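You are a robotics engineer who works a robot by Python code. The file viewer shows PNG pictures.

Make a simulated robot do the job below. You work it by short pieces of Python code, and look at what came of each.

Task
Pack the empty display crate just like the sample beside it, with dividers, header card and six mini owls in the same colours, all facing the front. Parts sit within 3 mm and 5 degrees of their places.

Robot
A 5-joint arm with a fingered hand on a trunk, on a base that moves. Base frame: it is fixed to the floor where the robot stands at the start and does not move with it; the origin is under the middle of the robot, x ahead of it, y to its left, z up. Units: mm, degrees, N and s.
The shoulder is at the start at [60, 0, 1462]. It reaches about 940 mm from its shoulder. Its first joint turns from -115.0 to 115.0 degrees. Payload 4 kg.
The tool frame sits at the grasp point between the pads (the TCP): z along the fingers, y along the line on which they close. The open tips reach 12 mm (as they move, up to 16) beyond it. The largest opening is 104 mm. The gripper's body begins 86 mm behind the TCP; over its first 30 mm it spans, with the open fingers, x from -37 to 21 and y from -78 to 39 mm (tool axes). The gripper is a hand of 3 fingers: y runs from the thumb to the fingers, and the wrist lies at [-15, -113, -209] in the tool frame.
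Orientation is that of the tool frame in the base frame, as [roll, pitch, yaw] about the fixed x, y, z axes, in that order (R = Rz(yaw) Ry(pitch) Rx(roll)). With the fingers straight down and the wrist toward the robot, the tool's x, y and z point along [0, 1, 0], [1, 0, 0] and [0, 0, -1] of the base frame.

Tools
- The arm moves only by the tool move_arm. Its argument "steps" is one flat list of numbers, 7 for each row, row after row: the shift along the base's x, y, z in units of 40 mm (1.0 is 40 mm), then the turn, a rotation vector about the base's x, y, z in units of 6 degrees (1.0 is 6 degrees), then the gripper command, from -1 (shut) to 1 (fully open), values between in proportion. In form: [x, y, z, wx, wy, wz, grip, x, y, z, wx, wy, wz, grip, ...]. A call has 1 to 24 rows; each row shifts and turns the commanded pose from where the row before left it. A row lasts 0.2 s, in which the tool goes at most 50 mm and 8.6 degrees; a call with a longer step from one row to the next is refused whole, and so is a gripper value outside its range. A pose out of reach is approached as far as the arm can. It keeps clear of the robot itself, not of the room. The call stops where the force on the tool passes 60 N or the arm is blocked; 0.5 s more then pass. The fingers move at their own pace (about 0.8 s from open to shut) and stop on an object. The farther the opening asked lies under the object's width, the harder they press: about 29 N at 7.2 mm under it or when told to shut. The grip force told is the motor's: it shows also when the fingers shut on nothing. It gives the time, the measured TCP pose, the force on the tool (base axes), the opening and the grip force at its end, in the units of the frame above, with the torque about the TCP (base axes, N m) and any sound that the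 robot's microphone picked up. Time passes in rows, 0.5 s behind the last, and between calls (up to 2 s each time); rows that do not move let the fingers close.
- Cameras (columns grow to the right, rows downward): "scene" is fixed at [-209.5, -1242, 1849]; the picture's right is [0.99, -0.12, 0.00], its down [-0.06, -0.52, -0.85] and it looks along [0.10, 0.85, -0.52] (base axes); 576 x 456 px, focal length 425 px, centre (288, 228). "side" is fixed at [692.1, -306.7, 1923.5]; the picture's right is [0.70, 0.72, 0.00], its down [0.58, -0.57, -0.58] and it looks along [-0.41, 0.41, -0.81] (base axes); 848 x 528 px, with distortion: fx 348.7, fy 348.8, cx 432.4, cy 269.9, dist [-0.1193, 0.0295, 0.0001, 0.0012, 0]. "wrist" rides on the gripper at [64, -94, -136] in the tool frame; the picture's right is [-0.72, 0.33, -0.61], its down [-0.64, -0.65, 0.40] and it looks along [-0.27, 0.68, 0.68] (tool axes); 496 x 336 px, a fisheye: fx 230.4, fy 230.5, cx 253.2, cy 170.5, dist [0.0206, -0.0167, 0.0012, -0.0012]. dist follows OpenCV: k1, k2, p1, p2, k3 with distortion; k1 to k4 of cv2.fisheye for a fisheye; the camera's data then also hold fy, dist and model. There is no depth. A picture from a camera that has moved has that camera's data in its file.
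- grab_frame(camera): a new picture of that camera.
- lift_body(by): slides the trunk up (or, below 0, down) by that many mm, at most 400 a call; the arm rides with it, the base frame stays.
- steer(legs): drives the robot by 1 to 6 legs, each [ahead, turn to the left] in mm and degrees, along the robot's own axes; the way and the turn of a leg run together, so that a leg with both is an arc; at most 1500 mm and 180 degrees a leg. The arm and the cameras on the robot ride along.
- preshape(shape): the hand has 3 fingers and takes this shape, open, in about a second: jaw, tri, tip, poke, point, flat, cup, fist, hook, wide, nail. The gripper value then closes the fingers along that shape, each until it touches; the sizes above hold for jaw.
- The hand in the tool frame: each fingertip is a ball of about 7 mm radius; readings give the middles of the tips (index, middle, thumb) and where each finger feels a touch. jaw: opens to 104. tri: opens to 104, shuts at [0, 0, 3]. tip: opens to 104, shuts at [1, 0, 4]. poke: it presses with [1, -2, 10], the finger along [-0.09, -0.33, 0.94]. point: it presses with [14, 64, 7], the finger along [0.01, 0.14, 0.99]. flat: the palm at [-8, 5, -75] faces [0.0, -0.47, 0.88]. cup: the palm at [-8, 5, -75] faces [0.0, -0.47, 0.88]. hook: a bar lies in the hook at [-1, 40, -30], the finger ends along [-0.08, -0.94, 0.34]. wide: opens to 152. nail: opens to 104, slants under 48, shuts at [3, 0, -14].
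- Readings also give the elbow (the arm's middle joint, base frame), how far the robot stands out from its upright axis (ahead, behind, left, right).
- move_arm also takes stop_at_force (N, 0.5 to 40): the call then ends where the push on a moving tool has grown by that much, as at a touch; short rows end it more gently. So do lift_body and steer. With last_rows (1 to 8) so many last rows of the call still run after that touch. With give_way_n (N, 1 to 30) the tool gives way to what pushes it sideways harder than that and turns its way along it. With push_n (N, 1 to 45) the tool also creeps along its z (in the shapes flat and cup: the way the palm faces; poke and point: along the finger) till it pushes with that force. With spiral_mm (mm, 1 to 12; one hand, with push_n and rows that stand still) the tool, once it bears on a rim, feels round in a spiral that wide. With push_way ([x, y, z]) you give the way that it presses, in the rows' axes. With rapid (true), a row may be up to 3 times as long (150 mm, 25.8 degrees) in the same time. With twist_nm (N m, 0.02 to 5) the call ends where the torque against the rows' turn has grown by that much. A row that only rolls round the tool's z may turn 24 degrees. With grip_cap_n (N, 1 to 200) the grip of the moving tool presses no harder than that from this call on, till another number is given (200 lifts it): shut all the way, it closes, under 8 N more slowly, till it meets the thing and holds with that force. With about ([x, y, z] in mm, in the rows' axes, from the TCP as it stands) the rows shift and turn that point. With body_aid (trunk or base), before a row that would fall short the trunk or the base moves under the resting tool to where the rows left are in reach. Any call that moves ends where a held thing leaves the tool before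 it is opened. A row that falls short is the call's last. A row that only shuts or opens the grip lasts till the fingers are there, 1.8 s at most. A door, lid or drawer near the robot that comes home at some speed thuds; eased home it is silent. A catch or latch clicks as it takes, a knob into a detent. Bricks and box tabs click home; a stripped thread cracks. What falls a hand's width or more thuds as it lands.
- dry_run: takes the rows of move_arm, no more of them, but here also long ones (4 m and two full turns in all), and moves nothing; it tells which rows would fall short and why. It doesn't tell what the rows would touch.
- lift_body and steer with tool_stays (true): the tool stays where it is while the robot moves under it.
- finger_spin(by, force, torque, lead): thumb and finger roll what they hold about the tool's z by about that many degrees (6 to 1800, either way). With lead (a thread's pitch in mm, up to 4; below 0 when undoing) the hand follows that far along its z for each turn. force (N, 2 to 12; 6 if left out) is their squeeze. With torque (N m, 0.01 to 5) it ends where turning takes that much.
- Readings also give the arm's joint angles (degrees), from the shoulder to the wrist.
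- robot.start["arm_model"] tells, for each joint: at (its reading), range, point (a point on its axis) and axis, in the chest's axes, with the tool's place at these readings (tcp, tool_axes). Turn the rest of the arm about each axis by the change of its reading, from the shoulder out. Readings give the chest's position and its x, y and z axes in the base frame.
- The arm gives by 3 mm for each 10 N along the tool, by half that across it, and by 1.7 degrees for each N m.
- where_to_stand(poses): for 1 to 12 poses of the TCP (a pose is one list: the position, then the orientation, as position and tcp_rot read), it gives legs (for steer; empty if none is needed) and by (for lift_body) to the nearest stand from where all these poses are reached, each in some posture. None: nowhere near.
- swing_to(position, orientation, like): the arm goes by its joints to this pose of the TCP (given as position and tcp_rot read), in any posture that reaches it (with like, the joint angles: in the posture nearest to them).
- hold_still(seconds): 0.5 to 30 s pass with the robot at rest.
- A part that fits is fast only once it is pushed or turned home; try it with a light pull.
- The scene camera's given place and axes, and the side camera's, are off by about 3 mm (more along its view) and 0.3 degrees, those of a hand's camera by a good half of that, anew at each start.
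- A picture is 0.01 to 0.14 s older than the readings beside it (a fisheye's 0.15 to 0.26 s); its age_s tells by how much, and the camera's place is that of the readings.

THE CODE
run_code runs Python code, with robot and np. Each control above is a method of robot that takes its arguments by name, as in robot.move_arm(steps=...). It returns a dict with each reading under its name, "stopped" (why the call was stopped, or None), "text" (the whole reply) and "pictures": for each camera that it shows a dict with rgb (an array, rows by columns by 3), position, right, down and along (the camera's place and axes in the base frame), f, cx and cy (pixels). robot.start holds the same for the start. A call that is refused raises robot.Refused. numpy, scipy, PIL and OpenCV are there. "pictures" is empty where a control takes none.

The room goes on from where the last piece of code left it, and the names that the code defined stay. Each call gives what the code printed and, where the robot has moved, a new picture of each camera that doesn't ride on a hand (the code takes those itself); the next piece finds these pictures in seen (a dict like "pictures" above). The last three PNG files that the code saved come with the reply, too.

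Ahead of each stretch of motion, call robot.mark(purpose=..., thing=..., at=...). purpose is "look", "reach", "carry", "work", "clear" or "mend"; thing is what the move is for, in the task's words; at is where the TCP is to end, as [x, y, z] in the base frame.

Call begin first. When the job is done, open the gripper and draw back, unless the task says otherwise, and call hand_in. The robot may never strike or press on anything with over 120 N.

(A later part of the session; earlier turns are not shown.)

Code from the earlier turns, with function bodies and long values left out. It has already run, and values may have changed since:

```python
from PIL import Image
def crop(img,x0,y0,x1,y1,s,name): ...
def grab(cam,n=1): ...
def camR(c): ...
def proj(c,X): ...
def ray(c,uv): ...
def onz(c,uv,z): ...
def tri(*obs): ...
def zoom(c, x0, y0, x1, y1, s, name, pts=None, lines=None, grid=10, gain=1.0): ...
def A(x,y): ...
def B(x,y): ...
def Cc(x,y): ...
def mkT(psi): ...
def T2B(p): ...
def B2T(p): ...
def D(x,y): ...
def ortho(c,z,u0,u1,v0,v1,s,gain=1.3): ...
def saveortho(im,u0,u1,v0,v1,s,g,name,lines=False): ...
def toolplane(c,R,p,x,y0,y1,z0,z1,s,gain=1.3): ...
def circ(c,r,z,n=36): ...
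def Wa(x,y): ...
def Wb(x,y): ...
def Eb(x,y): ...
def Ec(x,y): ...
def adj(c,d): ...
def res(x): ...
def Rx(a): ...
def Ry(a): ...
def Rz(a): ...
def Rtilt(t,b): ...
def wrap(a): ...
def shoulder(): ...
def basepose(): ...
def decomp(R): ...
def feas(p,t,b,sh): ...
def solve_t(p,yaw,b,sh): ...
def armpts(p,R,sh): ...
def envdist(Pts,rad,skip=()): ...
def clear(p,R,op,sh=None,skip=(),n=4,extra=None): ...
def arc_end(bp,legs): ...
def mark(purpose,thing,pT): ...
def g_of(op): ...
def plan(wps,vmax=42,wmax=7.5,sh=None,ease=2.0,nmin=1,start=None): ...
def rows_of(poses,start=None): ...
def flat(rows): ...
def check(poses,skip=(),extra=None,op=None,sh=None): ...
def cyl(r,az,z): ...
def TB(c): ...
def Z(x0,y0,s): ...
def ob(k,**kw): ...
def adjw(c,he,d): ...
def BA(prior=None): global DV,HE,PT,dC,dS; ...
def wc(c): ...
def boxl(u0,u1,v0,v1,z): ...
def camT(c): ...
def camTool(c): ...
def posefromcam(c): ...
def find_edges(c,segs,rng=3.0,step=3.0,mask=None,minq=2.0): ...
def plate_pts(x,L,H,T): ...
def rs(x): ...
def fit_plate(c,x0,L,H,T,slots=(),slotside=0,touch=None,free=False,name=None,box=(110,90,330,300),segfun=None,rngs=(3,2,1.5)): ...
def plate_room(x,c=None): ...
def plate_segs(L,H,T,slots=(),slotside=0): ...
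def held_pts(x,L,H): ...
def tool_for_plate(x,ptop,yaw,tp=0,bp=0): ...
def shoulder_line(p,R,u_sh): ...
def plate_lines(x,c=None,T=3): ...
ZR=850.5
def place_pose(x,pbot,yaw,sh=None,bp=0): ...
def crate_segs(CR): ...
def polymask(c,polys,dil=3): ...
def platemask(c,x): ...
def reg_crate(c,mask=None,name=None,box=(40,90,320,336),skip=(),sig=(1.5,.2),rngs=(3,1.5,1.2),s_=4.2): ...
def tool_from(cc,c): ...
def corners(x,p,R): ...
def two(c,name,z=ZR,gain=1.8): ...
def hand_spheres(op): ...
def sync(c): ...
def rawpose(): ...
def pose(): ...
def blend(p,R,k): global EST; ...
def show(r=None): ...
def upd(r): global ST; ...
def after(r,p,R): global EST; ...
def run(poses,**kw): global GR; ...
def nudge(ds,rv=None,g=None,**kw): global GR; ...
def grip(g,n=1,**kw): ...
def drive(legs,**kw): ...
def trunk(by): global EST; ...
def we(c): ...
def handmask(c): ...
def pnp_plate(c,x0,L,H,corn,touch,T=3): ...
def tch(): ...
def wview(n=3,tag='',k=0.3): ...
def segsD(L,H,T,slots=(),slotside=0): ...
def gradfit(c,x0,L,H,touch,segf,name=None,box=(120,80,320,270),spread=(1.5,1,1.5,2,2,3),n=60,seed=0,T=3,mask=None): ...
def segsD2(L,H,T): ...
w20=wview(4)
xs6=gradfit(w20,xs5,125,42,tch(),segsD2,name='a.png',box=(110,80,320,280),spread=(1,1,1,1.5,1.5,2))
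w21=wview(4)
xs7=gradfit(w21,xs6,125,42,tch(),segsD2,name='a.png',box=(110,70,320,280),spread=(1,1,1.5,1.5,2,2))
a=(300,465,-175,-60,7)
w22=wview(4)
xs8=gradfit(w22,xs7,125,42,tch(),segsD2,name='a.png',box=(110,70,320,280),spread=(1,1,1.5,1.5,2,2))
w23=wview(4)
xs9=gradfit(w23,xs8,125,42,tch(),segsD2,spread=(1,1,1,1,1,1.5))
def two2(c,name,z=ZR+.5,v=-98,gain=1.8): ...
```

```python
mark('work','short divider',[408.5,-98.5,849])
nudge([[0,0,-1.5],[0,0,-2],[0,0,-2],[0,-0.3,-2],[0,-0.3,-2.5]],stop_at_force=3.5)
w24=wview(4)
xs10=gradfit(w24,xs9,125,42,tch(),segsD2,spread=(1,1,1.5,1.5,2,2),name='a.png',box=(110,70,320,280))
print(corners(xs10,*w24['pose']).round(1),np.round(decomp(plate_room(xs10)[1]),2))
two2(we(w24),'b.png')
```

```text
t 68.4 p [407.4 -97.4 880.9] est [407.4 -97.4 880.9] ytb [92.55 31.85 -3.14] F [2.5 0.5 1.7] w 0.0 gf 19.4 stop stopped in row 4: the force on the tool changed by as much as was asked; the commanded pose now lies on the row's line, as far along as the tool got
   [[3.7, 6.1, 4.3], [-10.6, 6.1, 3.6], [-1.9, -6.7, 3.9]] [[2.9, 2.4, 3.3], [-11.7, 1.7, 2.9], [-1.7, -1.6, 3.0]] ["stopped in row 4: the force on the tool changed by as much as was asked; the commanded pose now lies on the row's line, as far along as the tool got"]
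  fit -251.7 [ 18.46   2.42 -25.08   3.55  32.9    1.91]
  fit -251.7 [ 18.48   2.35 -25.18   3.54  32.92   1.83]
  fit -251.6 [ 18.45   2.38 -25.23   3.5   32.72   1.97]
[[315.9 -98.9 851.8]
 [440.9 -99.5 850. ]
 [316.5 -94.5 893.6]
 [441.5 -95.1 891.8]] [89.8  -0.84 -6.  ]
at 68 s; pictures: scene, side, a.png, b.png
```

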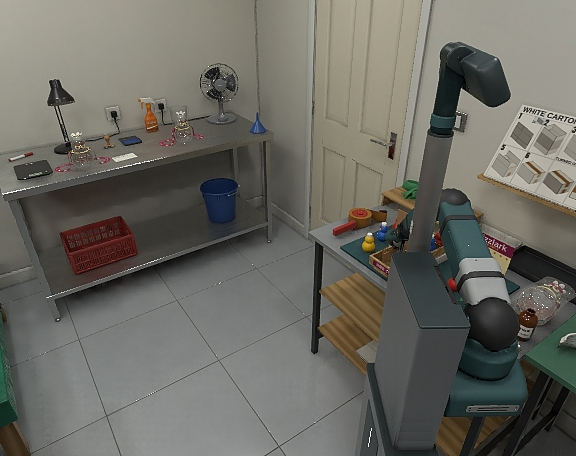

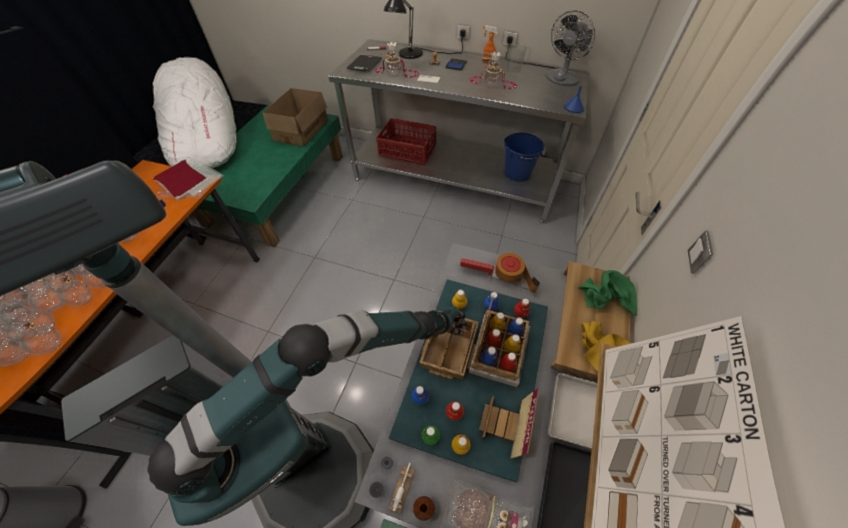

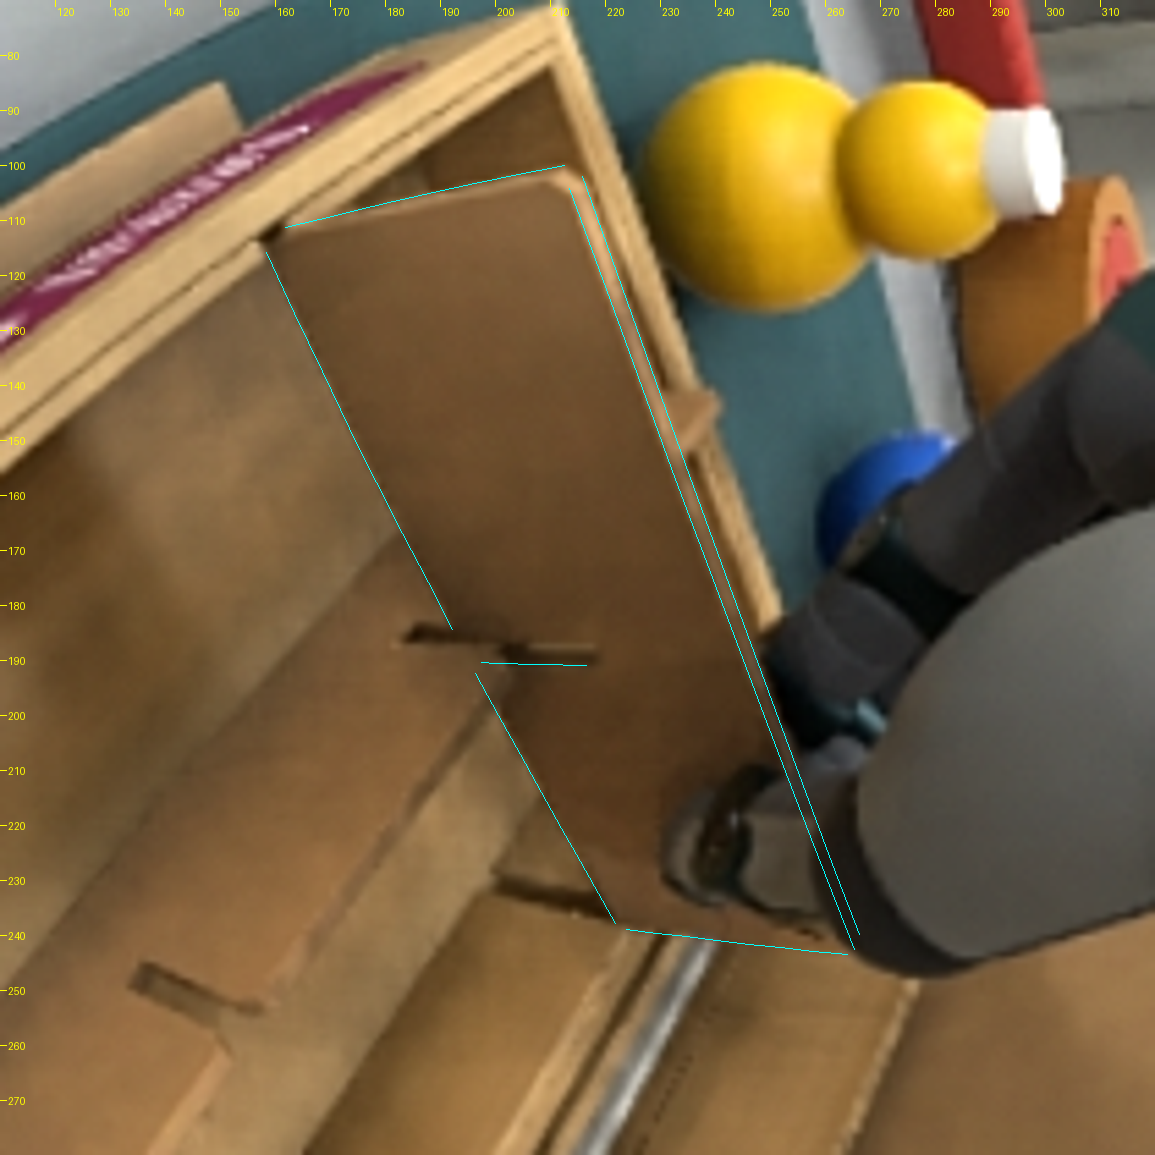

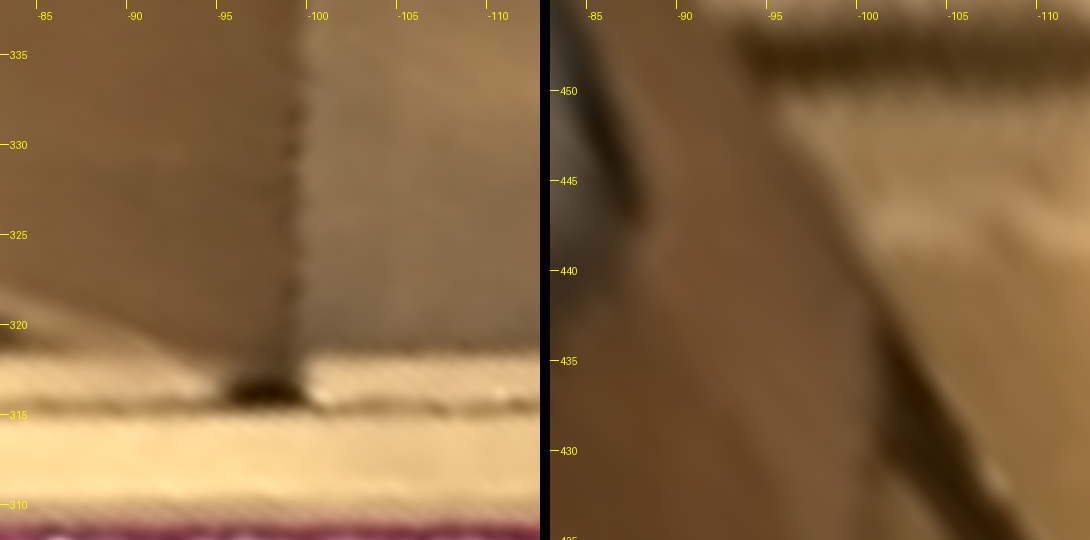

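```python
mark('mend','short divider',[408.5,-98.5,887])
xq=xs10.copy();xq[3:6]=(xs10[3:6]+xs9[3:6])/2;xq[:3]=(xs10[:3]+xs9[:3])/2
pp,R_,tp=place_pose(xq,[379.4,-98.6,857.5],89.8,bp=-1.0);_,t_,b_=decomp(R_);p,R=pose();_,t0_,b0_=decomp(R);d=pp-p;print(pp,t_,b_,tp,d)
nudge([[0,0,3.5],(d-[0,0,3.5])/2,(d-[0,0,3.5])/2,[0,0,0]],rv=[(0,0)]+[((t_-t0_)/2,(b_-b0_)/2)]*2+[(0,0)])
w25=wview(5)
xs11=gradfit(w25,xq,125.4,42,tch(),segsD2,spread=(1,1,1.5,1.5,2,2),name='a.png',box=(110,70,320,280))
print(corners(xs11,*w25['pose']).round(1),np.round(decomp(plate_room(xs11)[1]),2))
two2(we(w25),'b.png',z=852)
saveortho(ortho(we(w25),852,*a,gain=1.8),*a,10,'c.png');print(B2T(we(w25)['position']))
```

```text
[407.1256577  -98.56798585 889.88085432] 34.968769591586685 0.7795775192864877 2.760664397079458 [-0.90429485 -2.00031696  8.60530545]
t 69.4 p [406.  -99.1 889.4] est [406.8 -98.7 889.8] ytb [92.45 34.5   0.66] F [-0.8 -0.3 -0.1] w 0.0 gf 20.5 stop None
   [[3.7, 6.1, 4.3], [-11.5, 6.3, 4.0], [-0.7, -6.6, 2.4]] [[3.2, 2.2, 3.3], [-11.6, 1.9, 2.7], [-0.9, -1.0, 3.0]] []
  fit -241.4 [ 19.6    2.15 -23.84   2.38  31.5    1.91]
  fit -239.2 [ 18.32   2.69 -26.31   6.35  33.1   -0.49]
  fit -239.2 [ 18.31   2.68 -26.34   6.35  33.1   -0.51]
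[[316.9 -98.6 852.7]
 [442.1 -98.4 859.9]
 [314.5 -97.9 894.6]
 [439.7 -97.7 901.8]] [90.05  3.28 -0.89]
[ 280.31696617 -198.61908603  965.32592928]
at 69 s; pictures: scene, side, a.png, b.png, c.png
```

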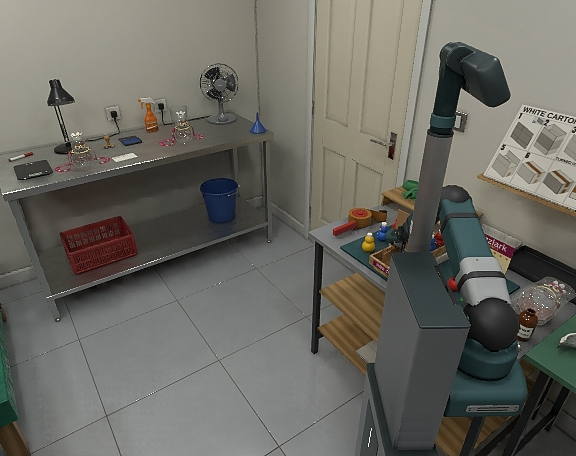

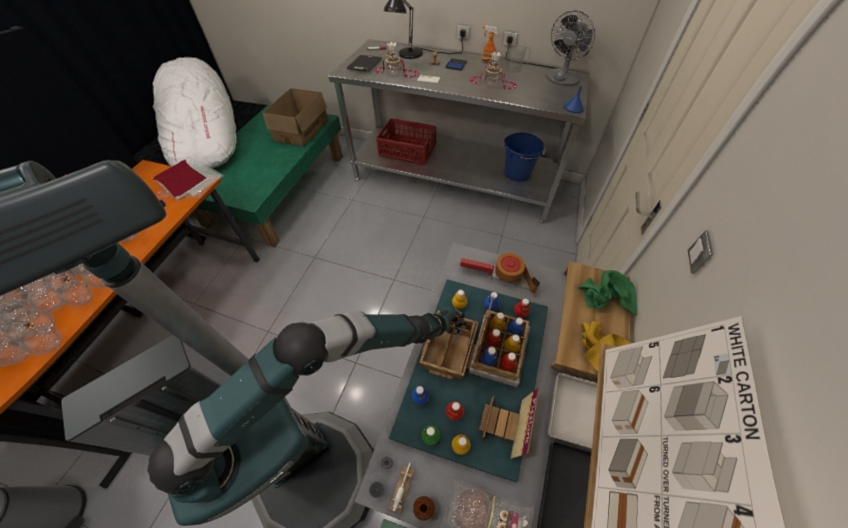

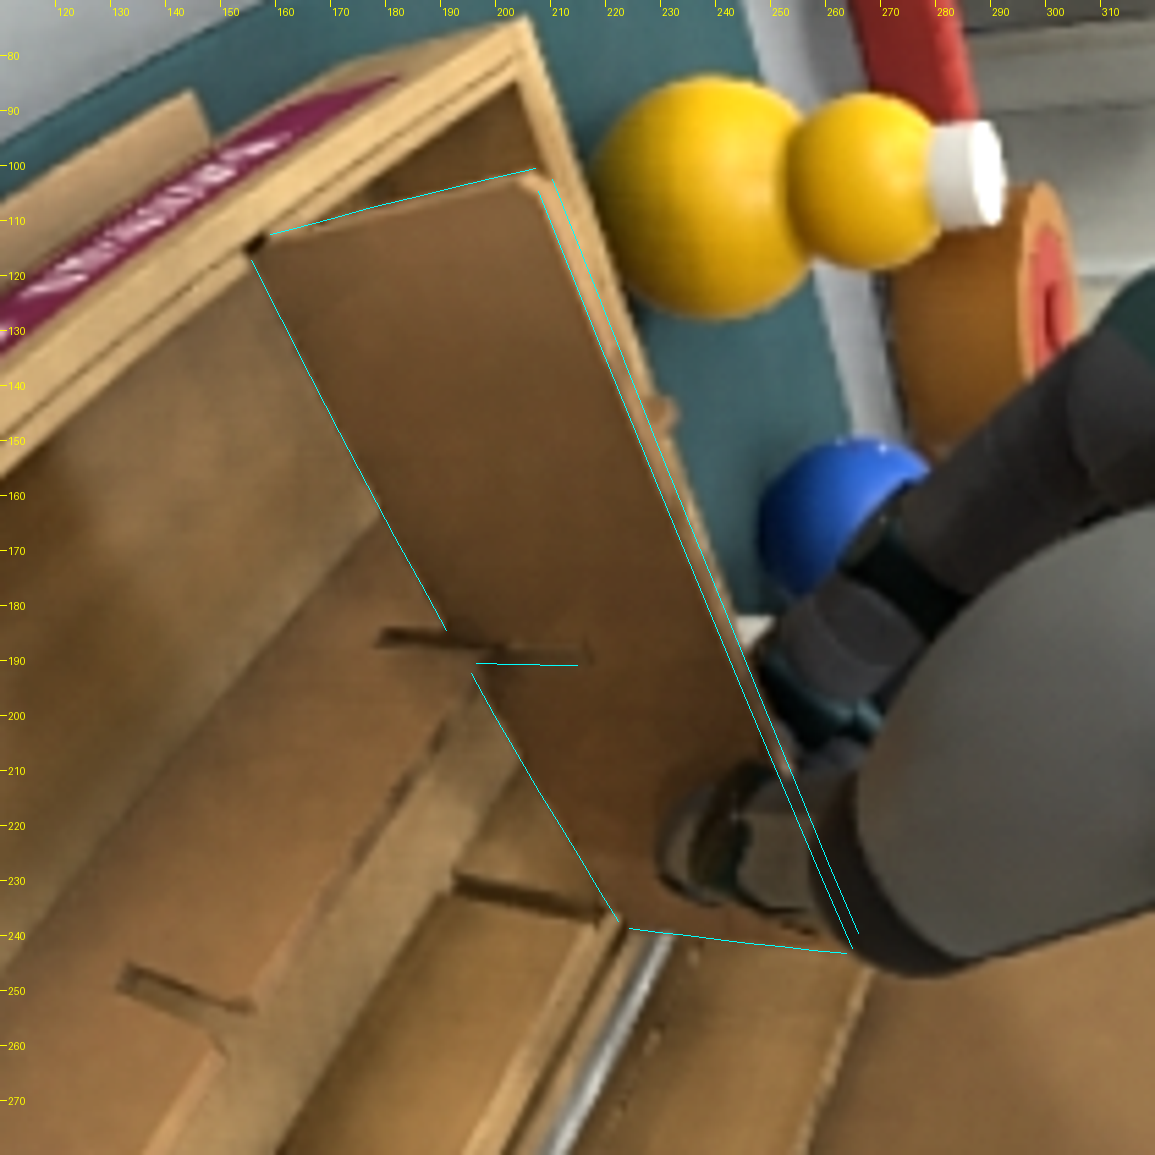

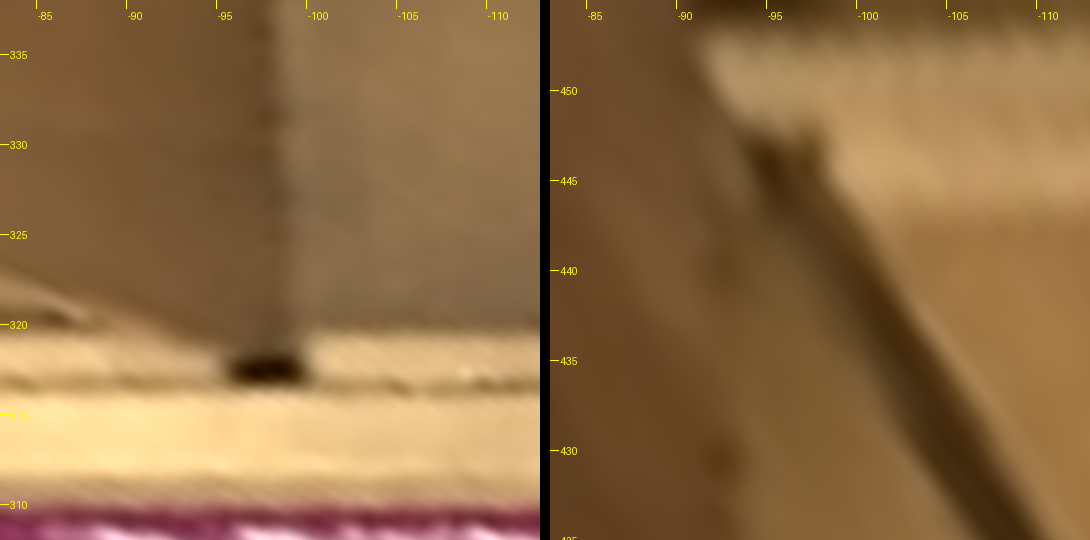

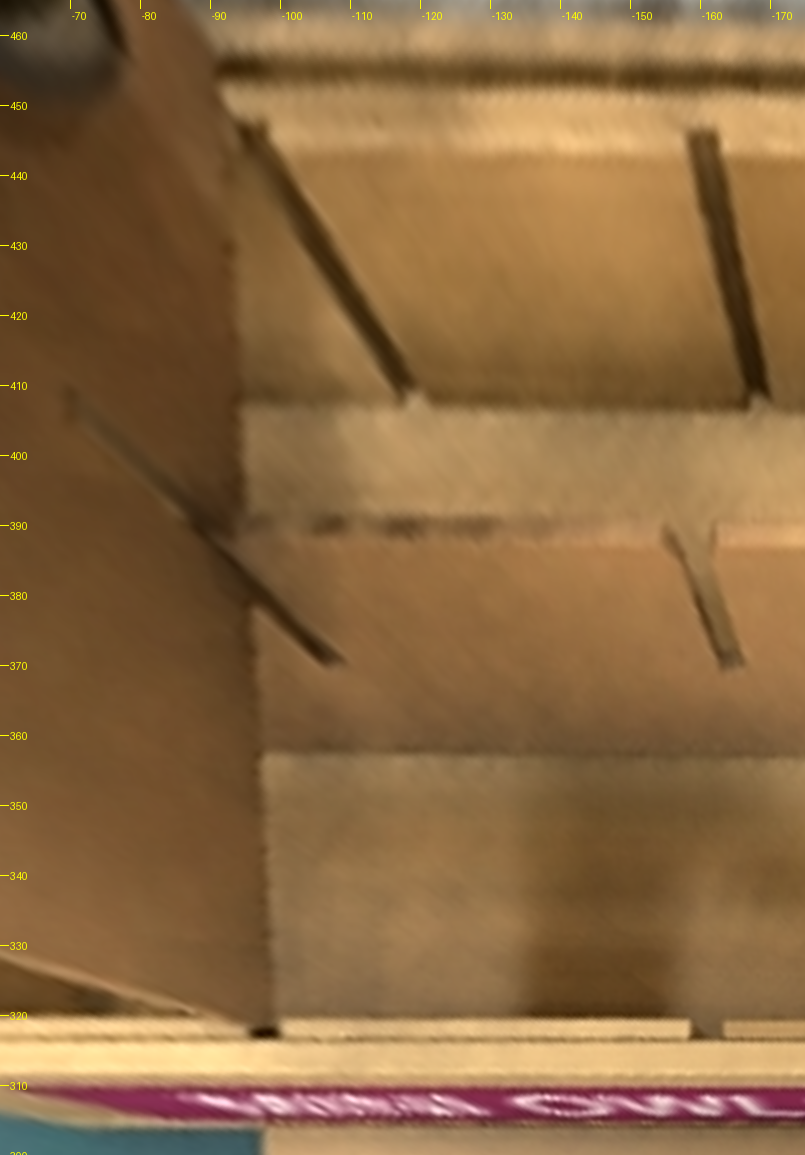

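```python
mark('work','short divider',[408.5,-98.5,850])
nudge([[0.2,0.1,-1.5],[0.1,0,-1.5],[0.1,0,-1],[0,0.5,-0.5],[0,0.5,-0.3]],stop_at_force=3)
w26=wview(5)
xs12=gradfit(w26,xs11,125.4,42,tch(),segsD2,spread=(1,1,1,1,1.5,1.5),name='a.png',box=(110,70,320,280))
print(corners(xs12,*w26['pose']).round(1),np.round(decomp(plate_room(xs12)[1]),2))
two2(we(w26),'b.png',z=853.5)
```

```text
t 70.9 p [406.1 -99.3 886.1] est [406.1 -99.3 886.1] ytb [92.51 34.4   0.74] F [1.1 0.3 1.2] w 0.0 gf 20.0 stop stopped in row 5: the force on the tool changed by as much as was asked; the commanded pose now lies on the row's line, as far along as the tool got
   [[3.7, 6.1, 4.3], [-11.0, 5.6, 2.5], [-0.7, -6.6, 2.4]] [[3.2, 1.9, 3.1], [-11.7, 1.8, 3.3], [-1.9, -0.9, 2.9]] ["stopped in row 5: the force on the tool changed by as much as was asked; the commanded pose now lies on the row's line, as far along as the tool got"]
  fit -241.3 [ 18.98   2.55 -24.32   2.37  32.24   2.71]
  fit -238.8 [ 18.74   2.31 -24.94   2.61  32.54   2.29]
  fit -238.7 [ 18.62   2.49 -24.67   2.62  32.57   2.4 ]
[[315.8 -97.6 850.9]
 [441.1 -99.2 855.7]
 [314.3 -97.  892.9]
 [439.6 -98.6 897.6]] [89.24  2.18 -0.72]
at 71 s; pictures: scene, side, a.png, b.png
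```

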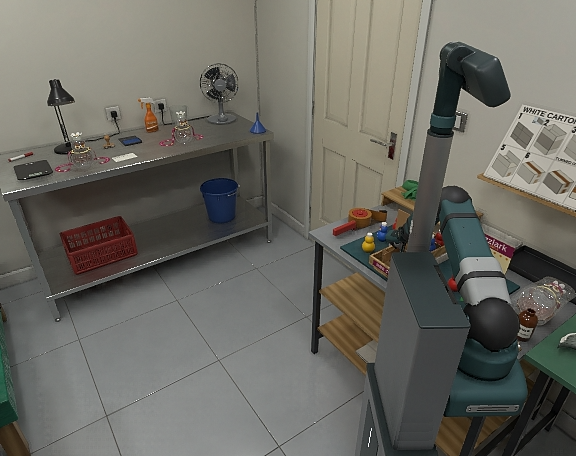

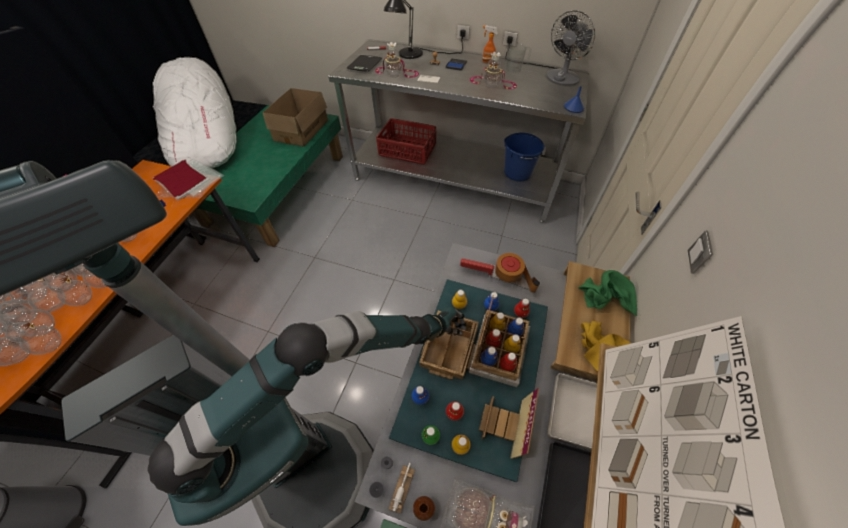

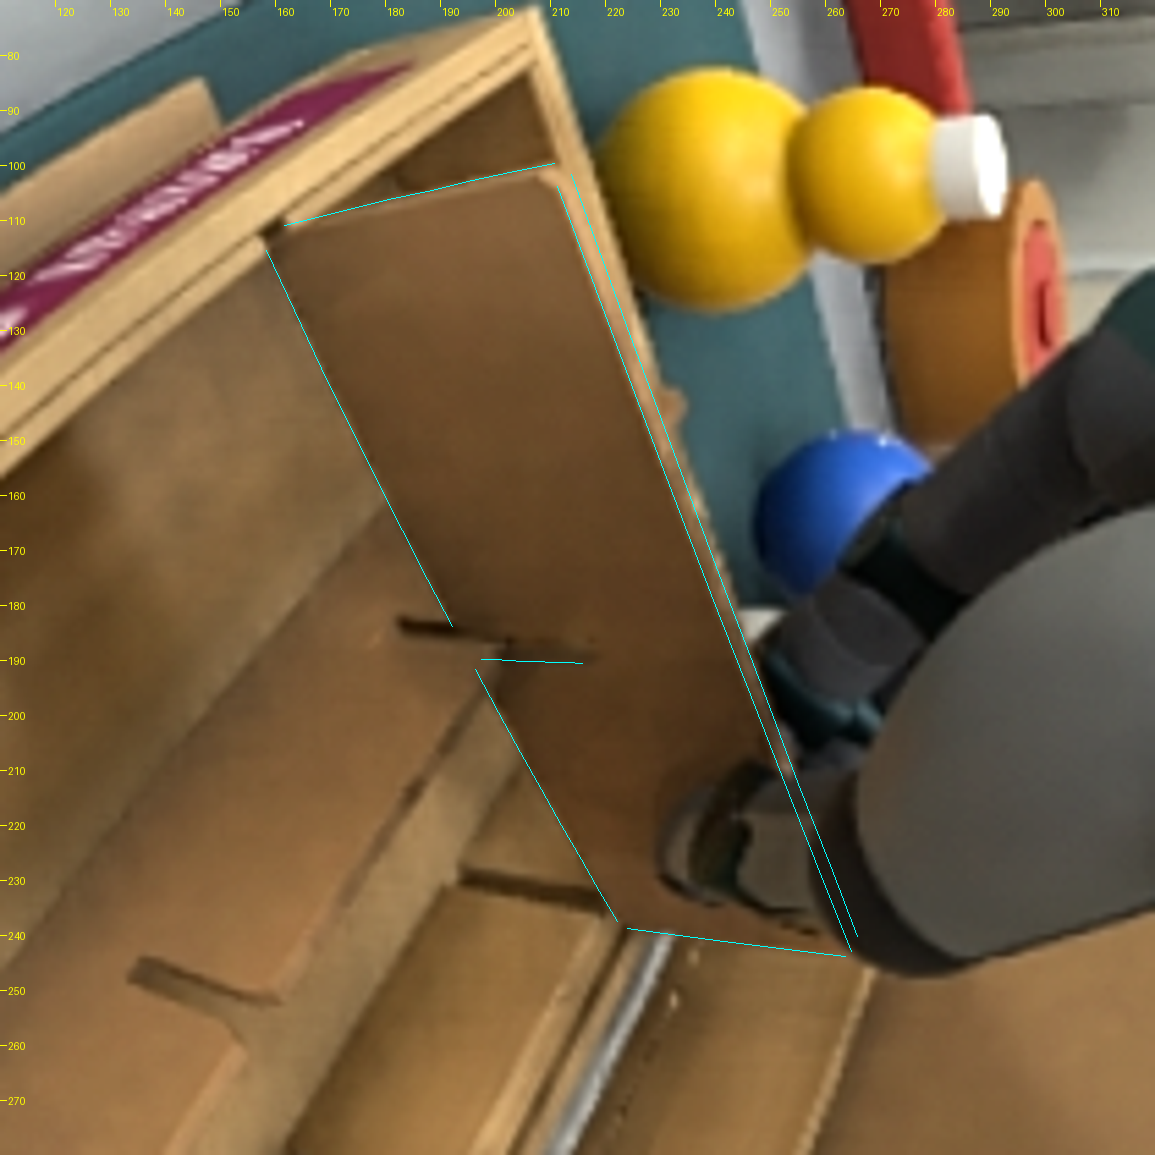

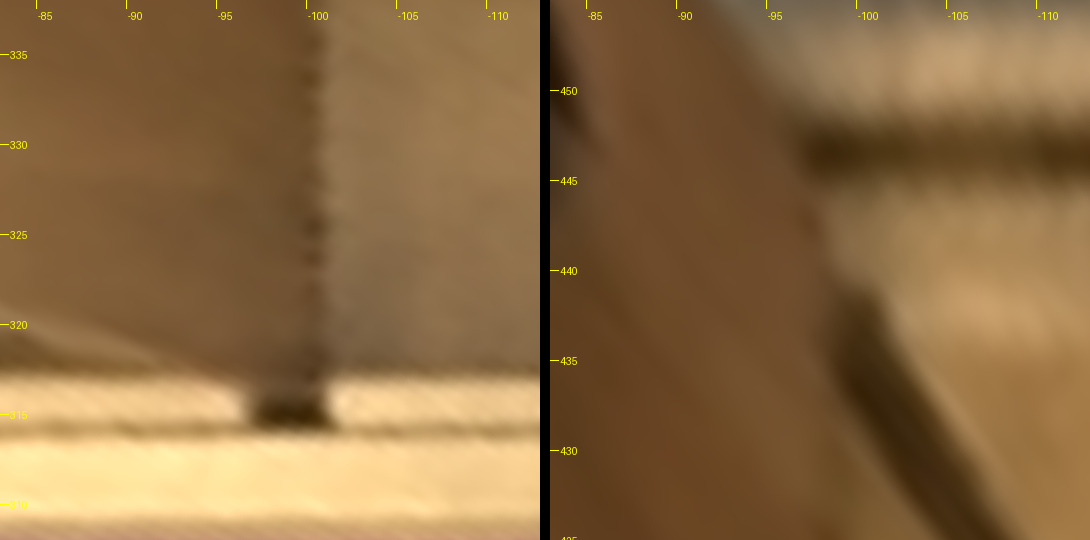

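```python
nudge([[0,0,2.5],[0.2,1.5,0],[0,0,0],[0,0,-2],[0,0,-2],[0,0,-1.5]],stop_at_force=3)
w27=wview(5)
xs13=gradfit(w27,xs12,125.4,42,tch(),segsD2,spread=(1,1,1,1,1.5,1.5),name='a.png',box=(110,70,320,280))
print(corners(xs13,*w27['pose']).round(1),np.round(decomp(plate_room(xs13)[1]),2))
two2(we(w27),'b.png',z=852)
```

```text
t 72.8 p [406.4 -97.5 884.2] est [406.4 -97.5 884.2] ytb [92.86 34.8   0.66] F [1.5 0.1 1.3] w 0.0 gf 20.1 stop stopped in row 6: the force on the tool changed by as much as was asked; the commanded pose now lies on the row's line, as far along as the tool got
   [[3.7, 6.1, 4.3], [-12.4, 7.0, 3.2], [-1.6, -6.2, 3.3]] [[3.9, 1.1, 3.3], [-11.9, 2.1, 3.3], [-3.0, -1.3, 2.7]] ["stopped in row 6: the force on the tool changed by as much as was asked; the commanded pose now lies on the row's line, as far along as the tool got"]
  fit -249.8 [ 17.81   1.22 -25.67   2.31  34.74   0.66]
  fit -249.8 [ 17.77   1.2  -25.68   2.3   34.7    0.67]
  fit -249.8 [ 17.95   1.   -25.92   2.15  34.85   0.55]
[[ 314.4 -100.2  852.9]
 [ 439.8  -96.9  853. ]
 [ 314.4  -99.2  894.8]
 [ 439.7  -95.9  895. ]] [ 9.151e+01  7.000e-02 -1.350e+00]
at 73 s; pictures: scene, side, a.png, b.png
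```

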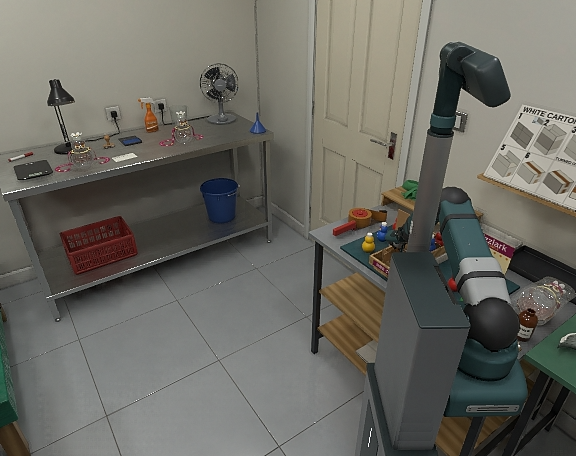

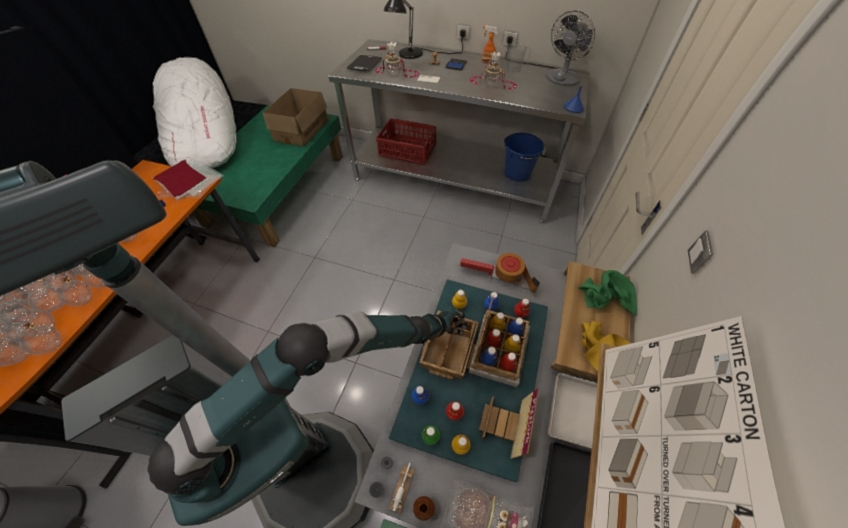

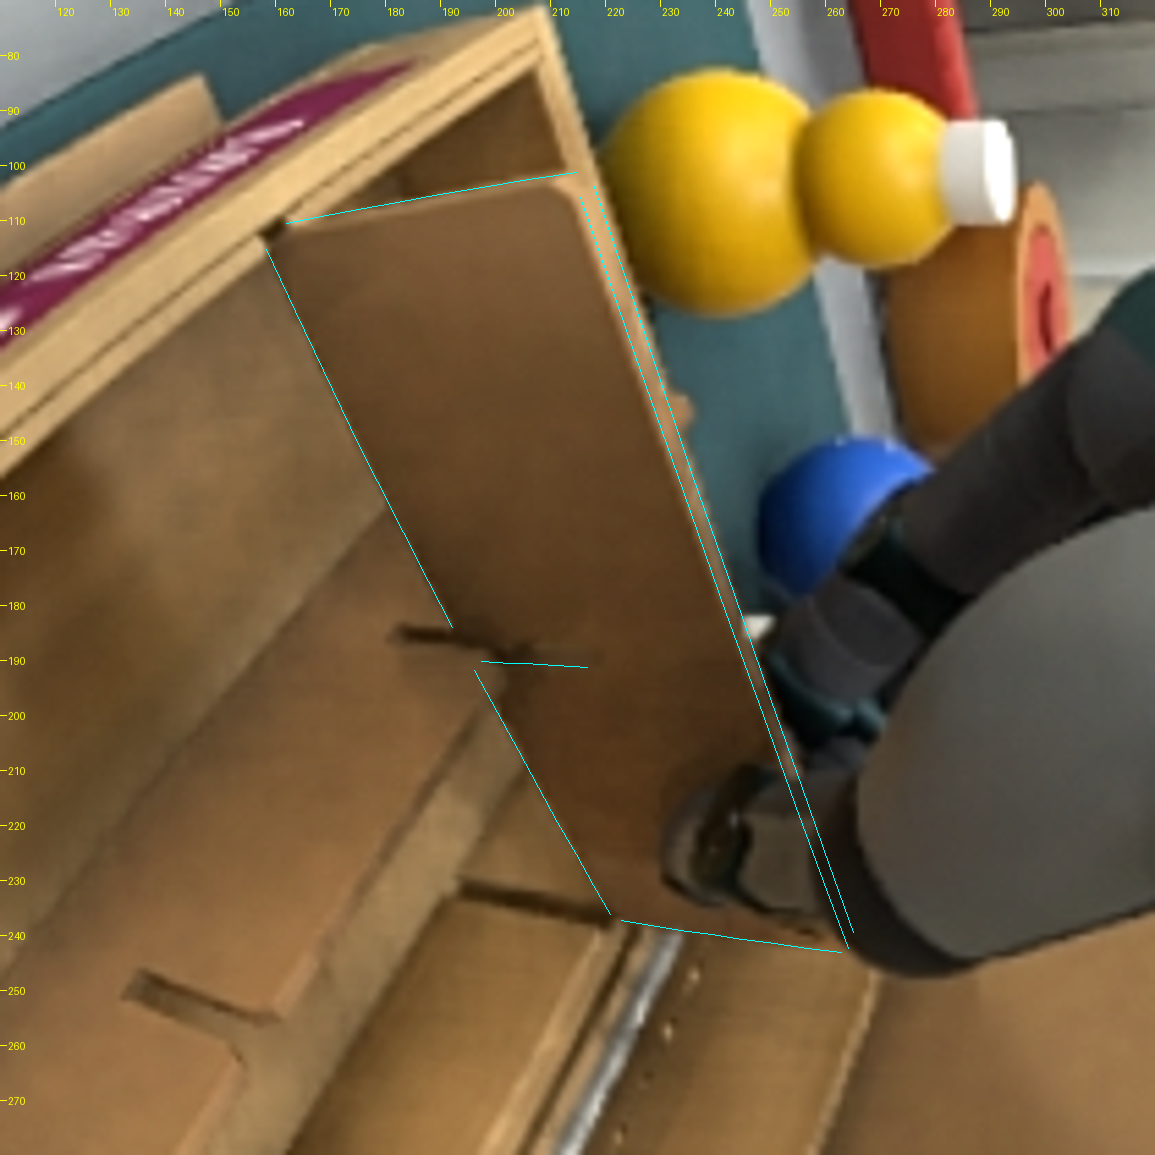

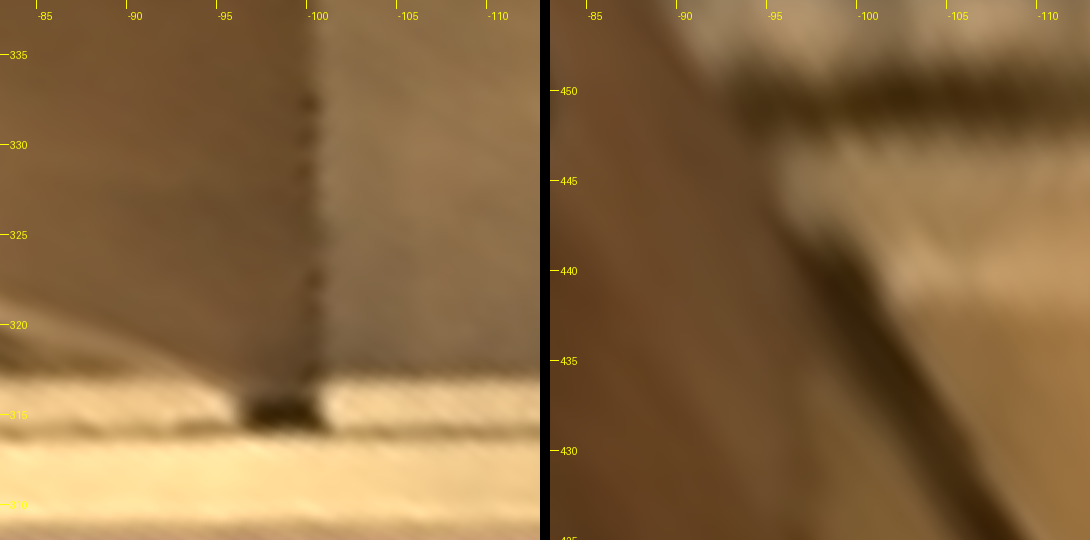

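```python
nudge([[0,0,3.5],[0,0,3.5],[0,0,0]])
w28=wview(6)
xs14=gradfit(w28,xs13,124.6,42,tch(),segsD2,spread=(1,1,1,1,1.5,1.5),name='a.png',box=(110,70,320,280))
print(corners(xs14,*w28['pose']).round(1),np.round(decomp(plate_room(xs14)[1]),2))
saveortho(ortho(we(w28),852,*a,gain=1.8),*a,10,'c.png');print(B2T(we(w28)['position']))
I=Image.new('RGB',(1200,800))
for i,w in enumerate((w20,w21,w25,w26,w27,w28)):
    im=Image.fromarray(np.clip(w['f32']*1.7,0,255).astype(np.uint8)).crop((146,102,171,127)).resize((400,400),Image.LANCZOS);I.paste(im,(400*(i%3),400*(i//3)))
I.save('b.png')
```

```text
t 73.8 p [405.6 -98.  890.3] est [406.2 -97.4 890.8] ytb [92.86 34.8   0.66] F [-0.9 -0.6 -0.3] w 0.0 gf 20.3 stop None
   [[3.7, 6.1, 4.3], [-11.2, 5.5, 2.9], [-0.1, -6.2, 2.7]] [[3.3, 1.8, 3.0], [-11.5, 3.2, 3.2], [-1.8, -1.0, 2.6]] []
  fit -241.2 [ 20.68   0.15 -25.36  -0.11  33.76  -1.12]
  fit -238.4 [ 19.33   2.37 -25.64   5.06  31.37   0.18]
  fit -238.4 [ 19.35   2.34 -25.63   4.95  31.41   0.14]
[[ 313.6 -102.8  856.7]
 [ 437.9  -94.5  859. ]
 [ 312.8 -103.1  898.7]
 [ 437.1  -94.8  901. ]] [93.84  1.06  0.33]
[ 280.09608935 -197.73537587  966.57294967]
at 74 s; pictures: scene, side, a.png, c.png, b.png
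```

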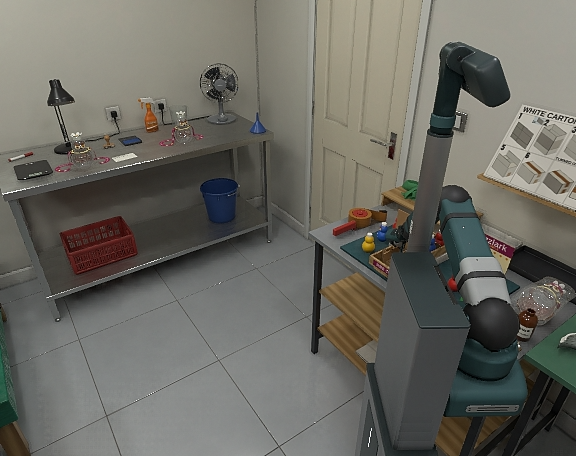

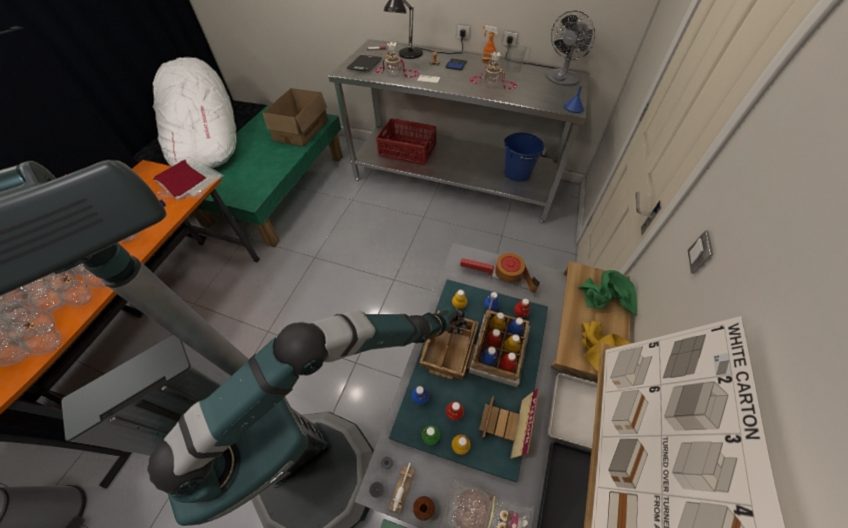

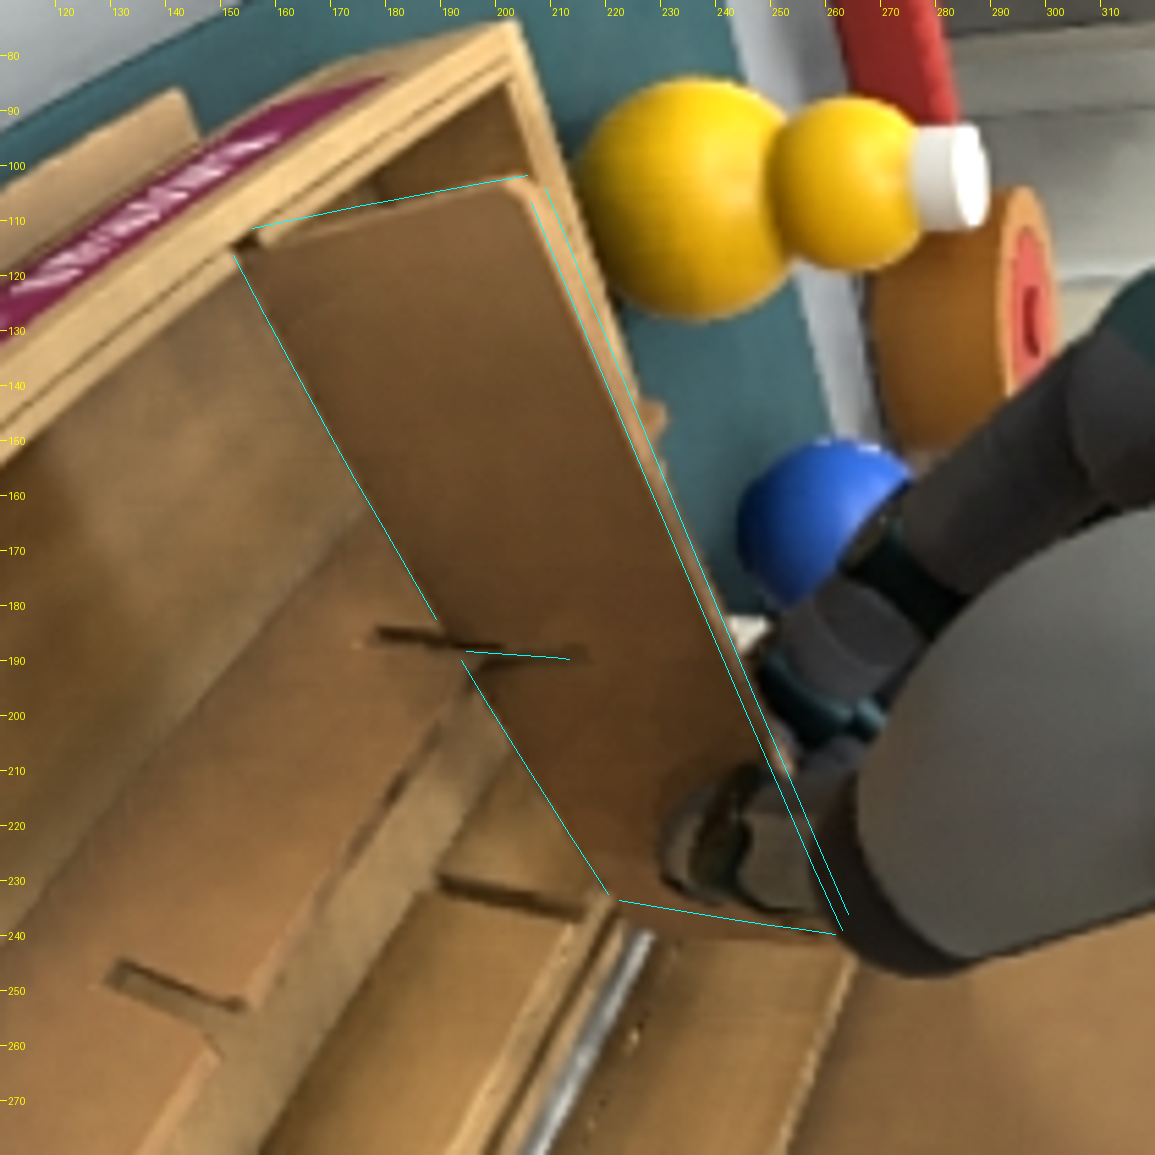

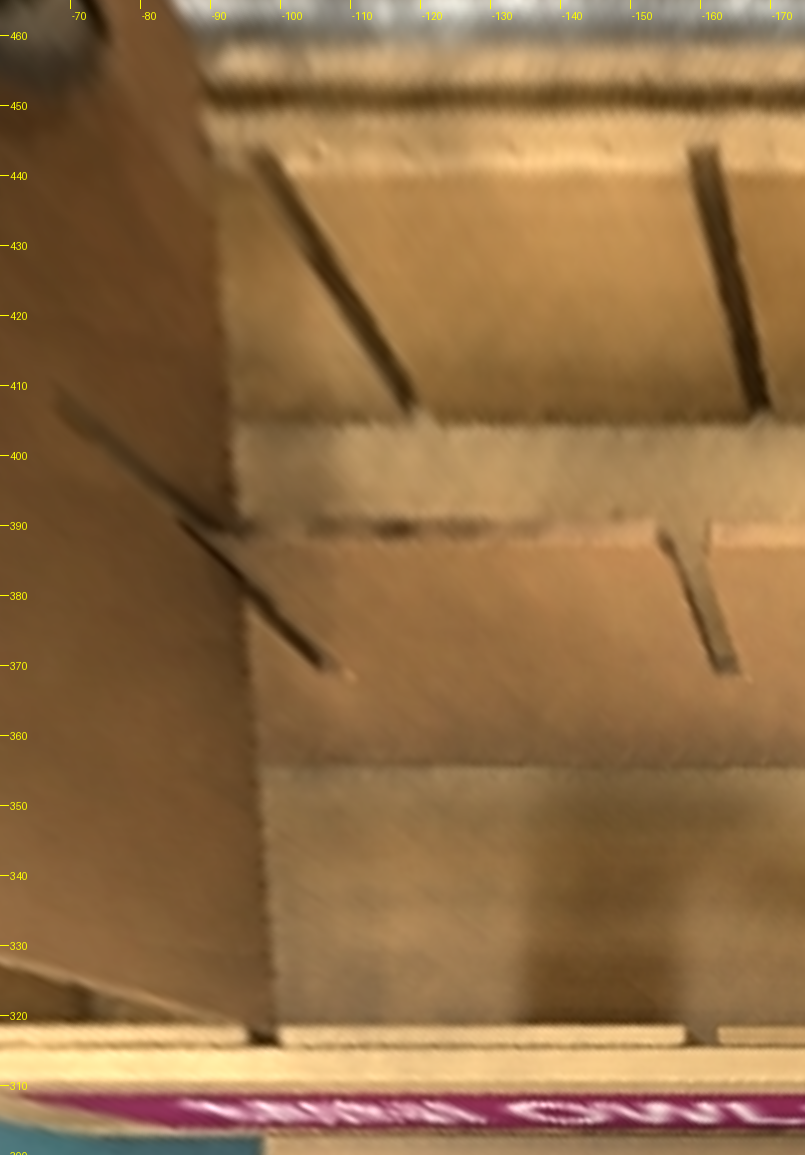

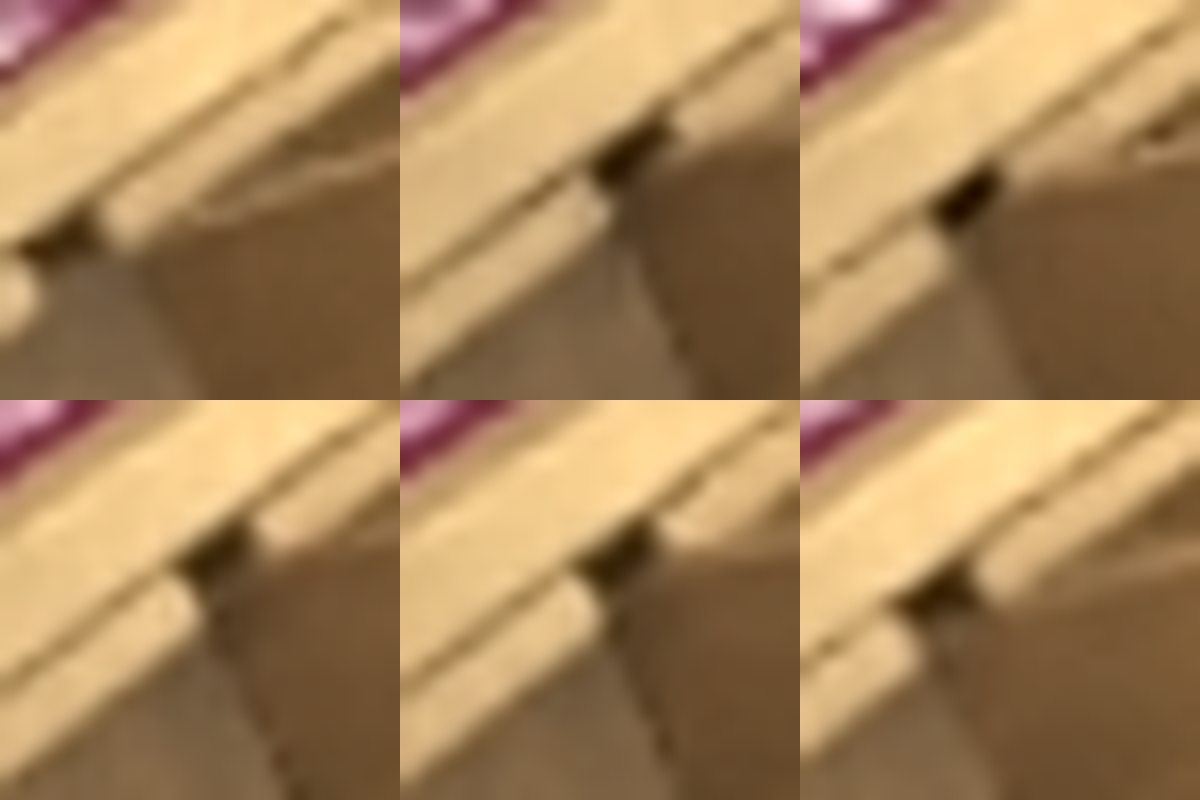

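```python
def zoomc(c,x0,y0,x1,y1,s,name,lo=None,hi=None,grid=5):
    im=c['f32'][y0:y1,x0:x1];lo=np.percentile(im,1,axis=(0,1)) if lo is None else lo;hi=np.percentile(im,97,axis=(0,1)) if hi is None else hi
    d=dict(c);d['rgb']=np.clip((np.clip((c['f32']-lo)/(hi-lo),0,1))**.7*255,0,255).astype(np.uint8);zoom(d,x0,y0,x1,y1,s,name,grid=grid)
w28b=wview(10,k=0)
zoomc(w28b,145,92,220,132,15,'a.png');zoomc(w28b,172,172,272,252,12,'b.png')
```

```text
at 74 s; pictures: a.png, b.png
```

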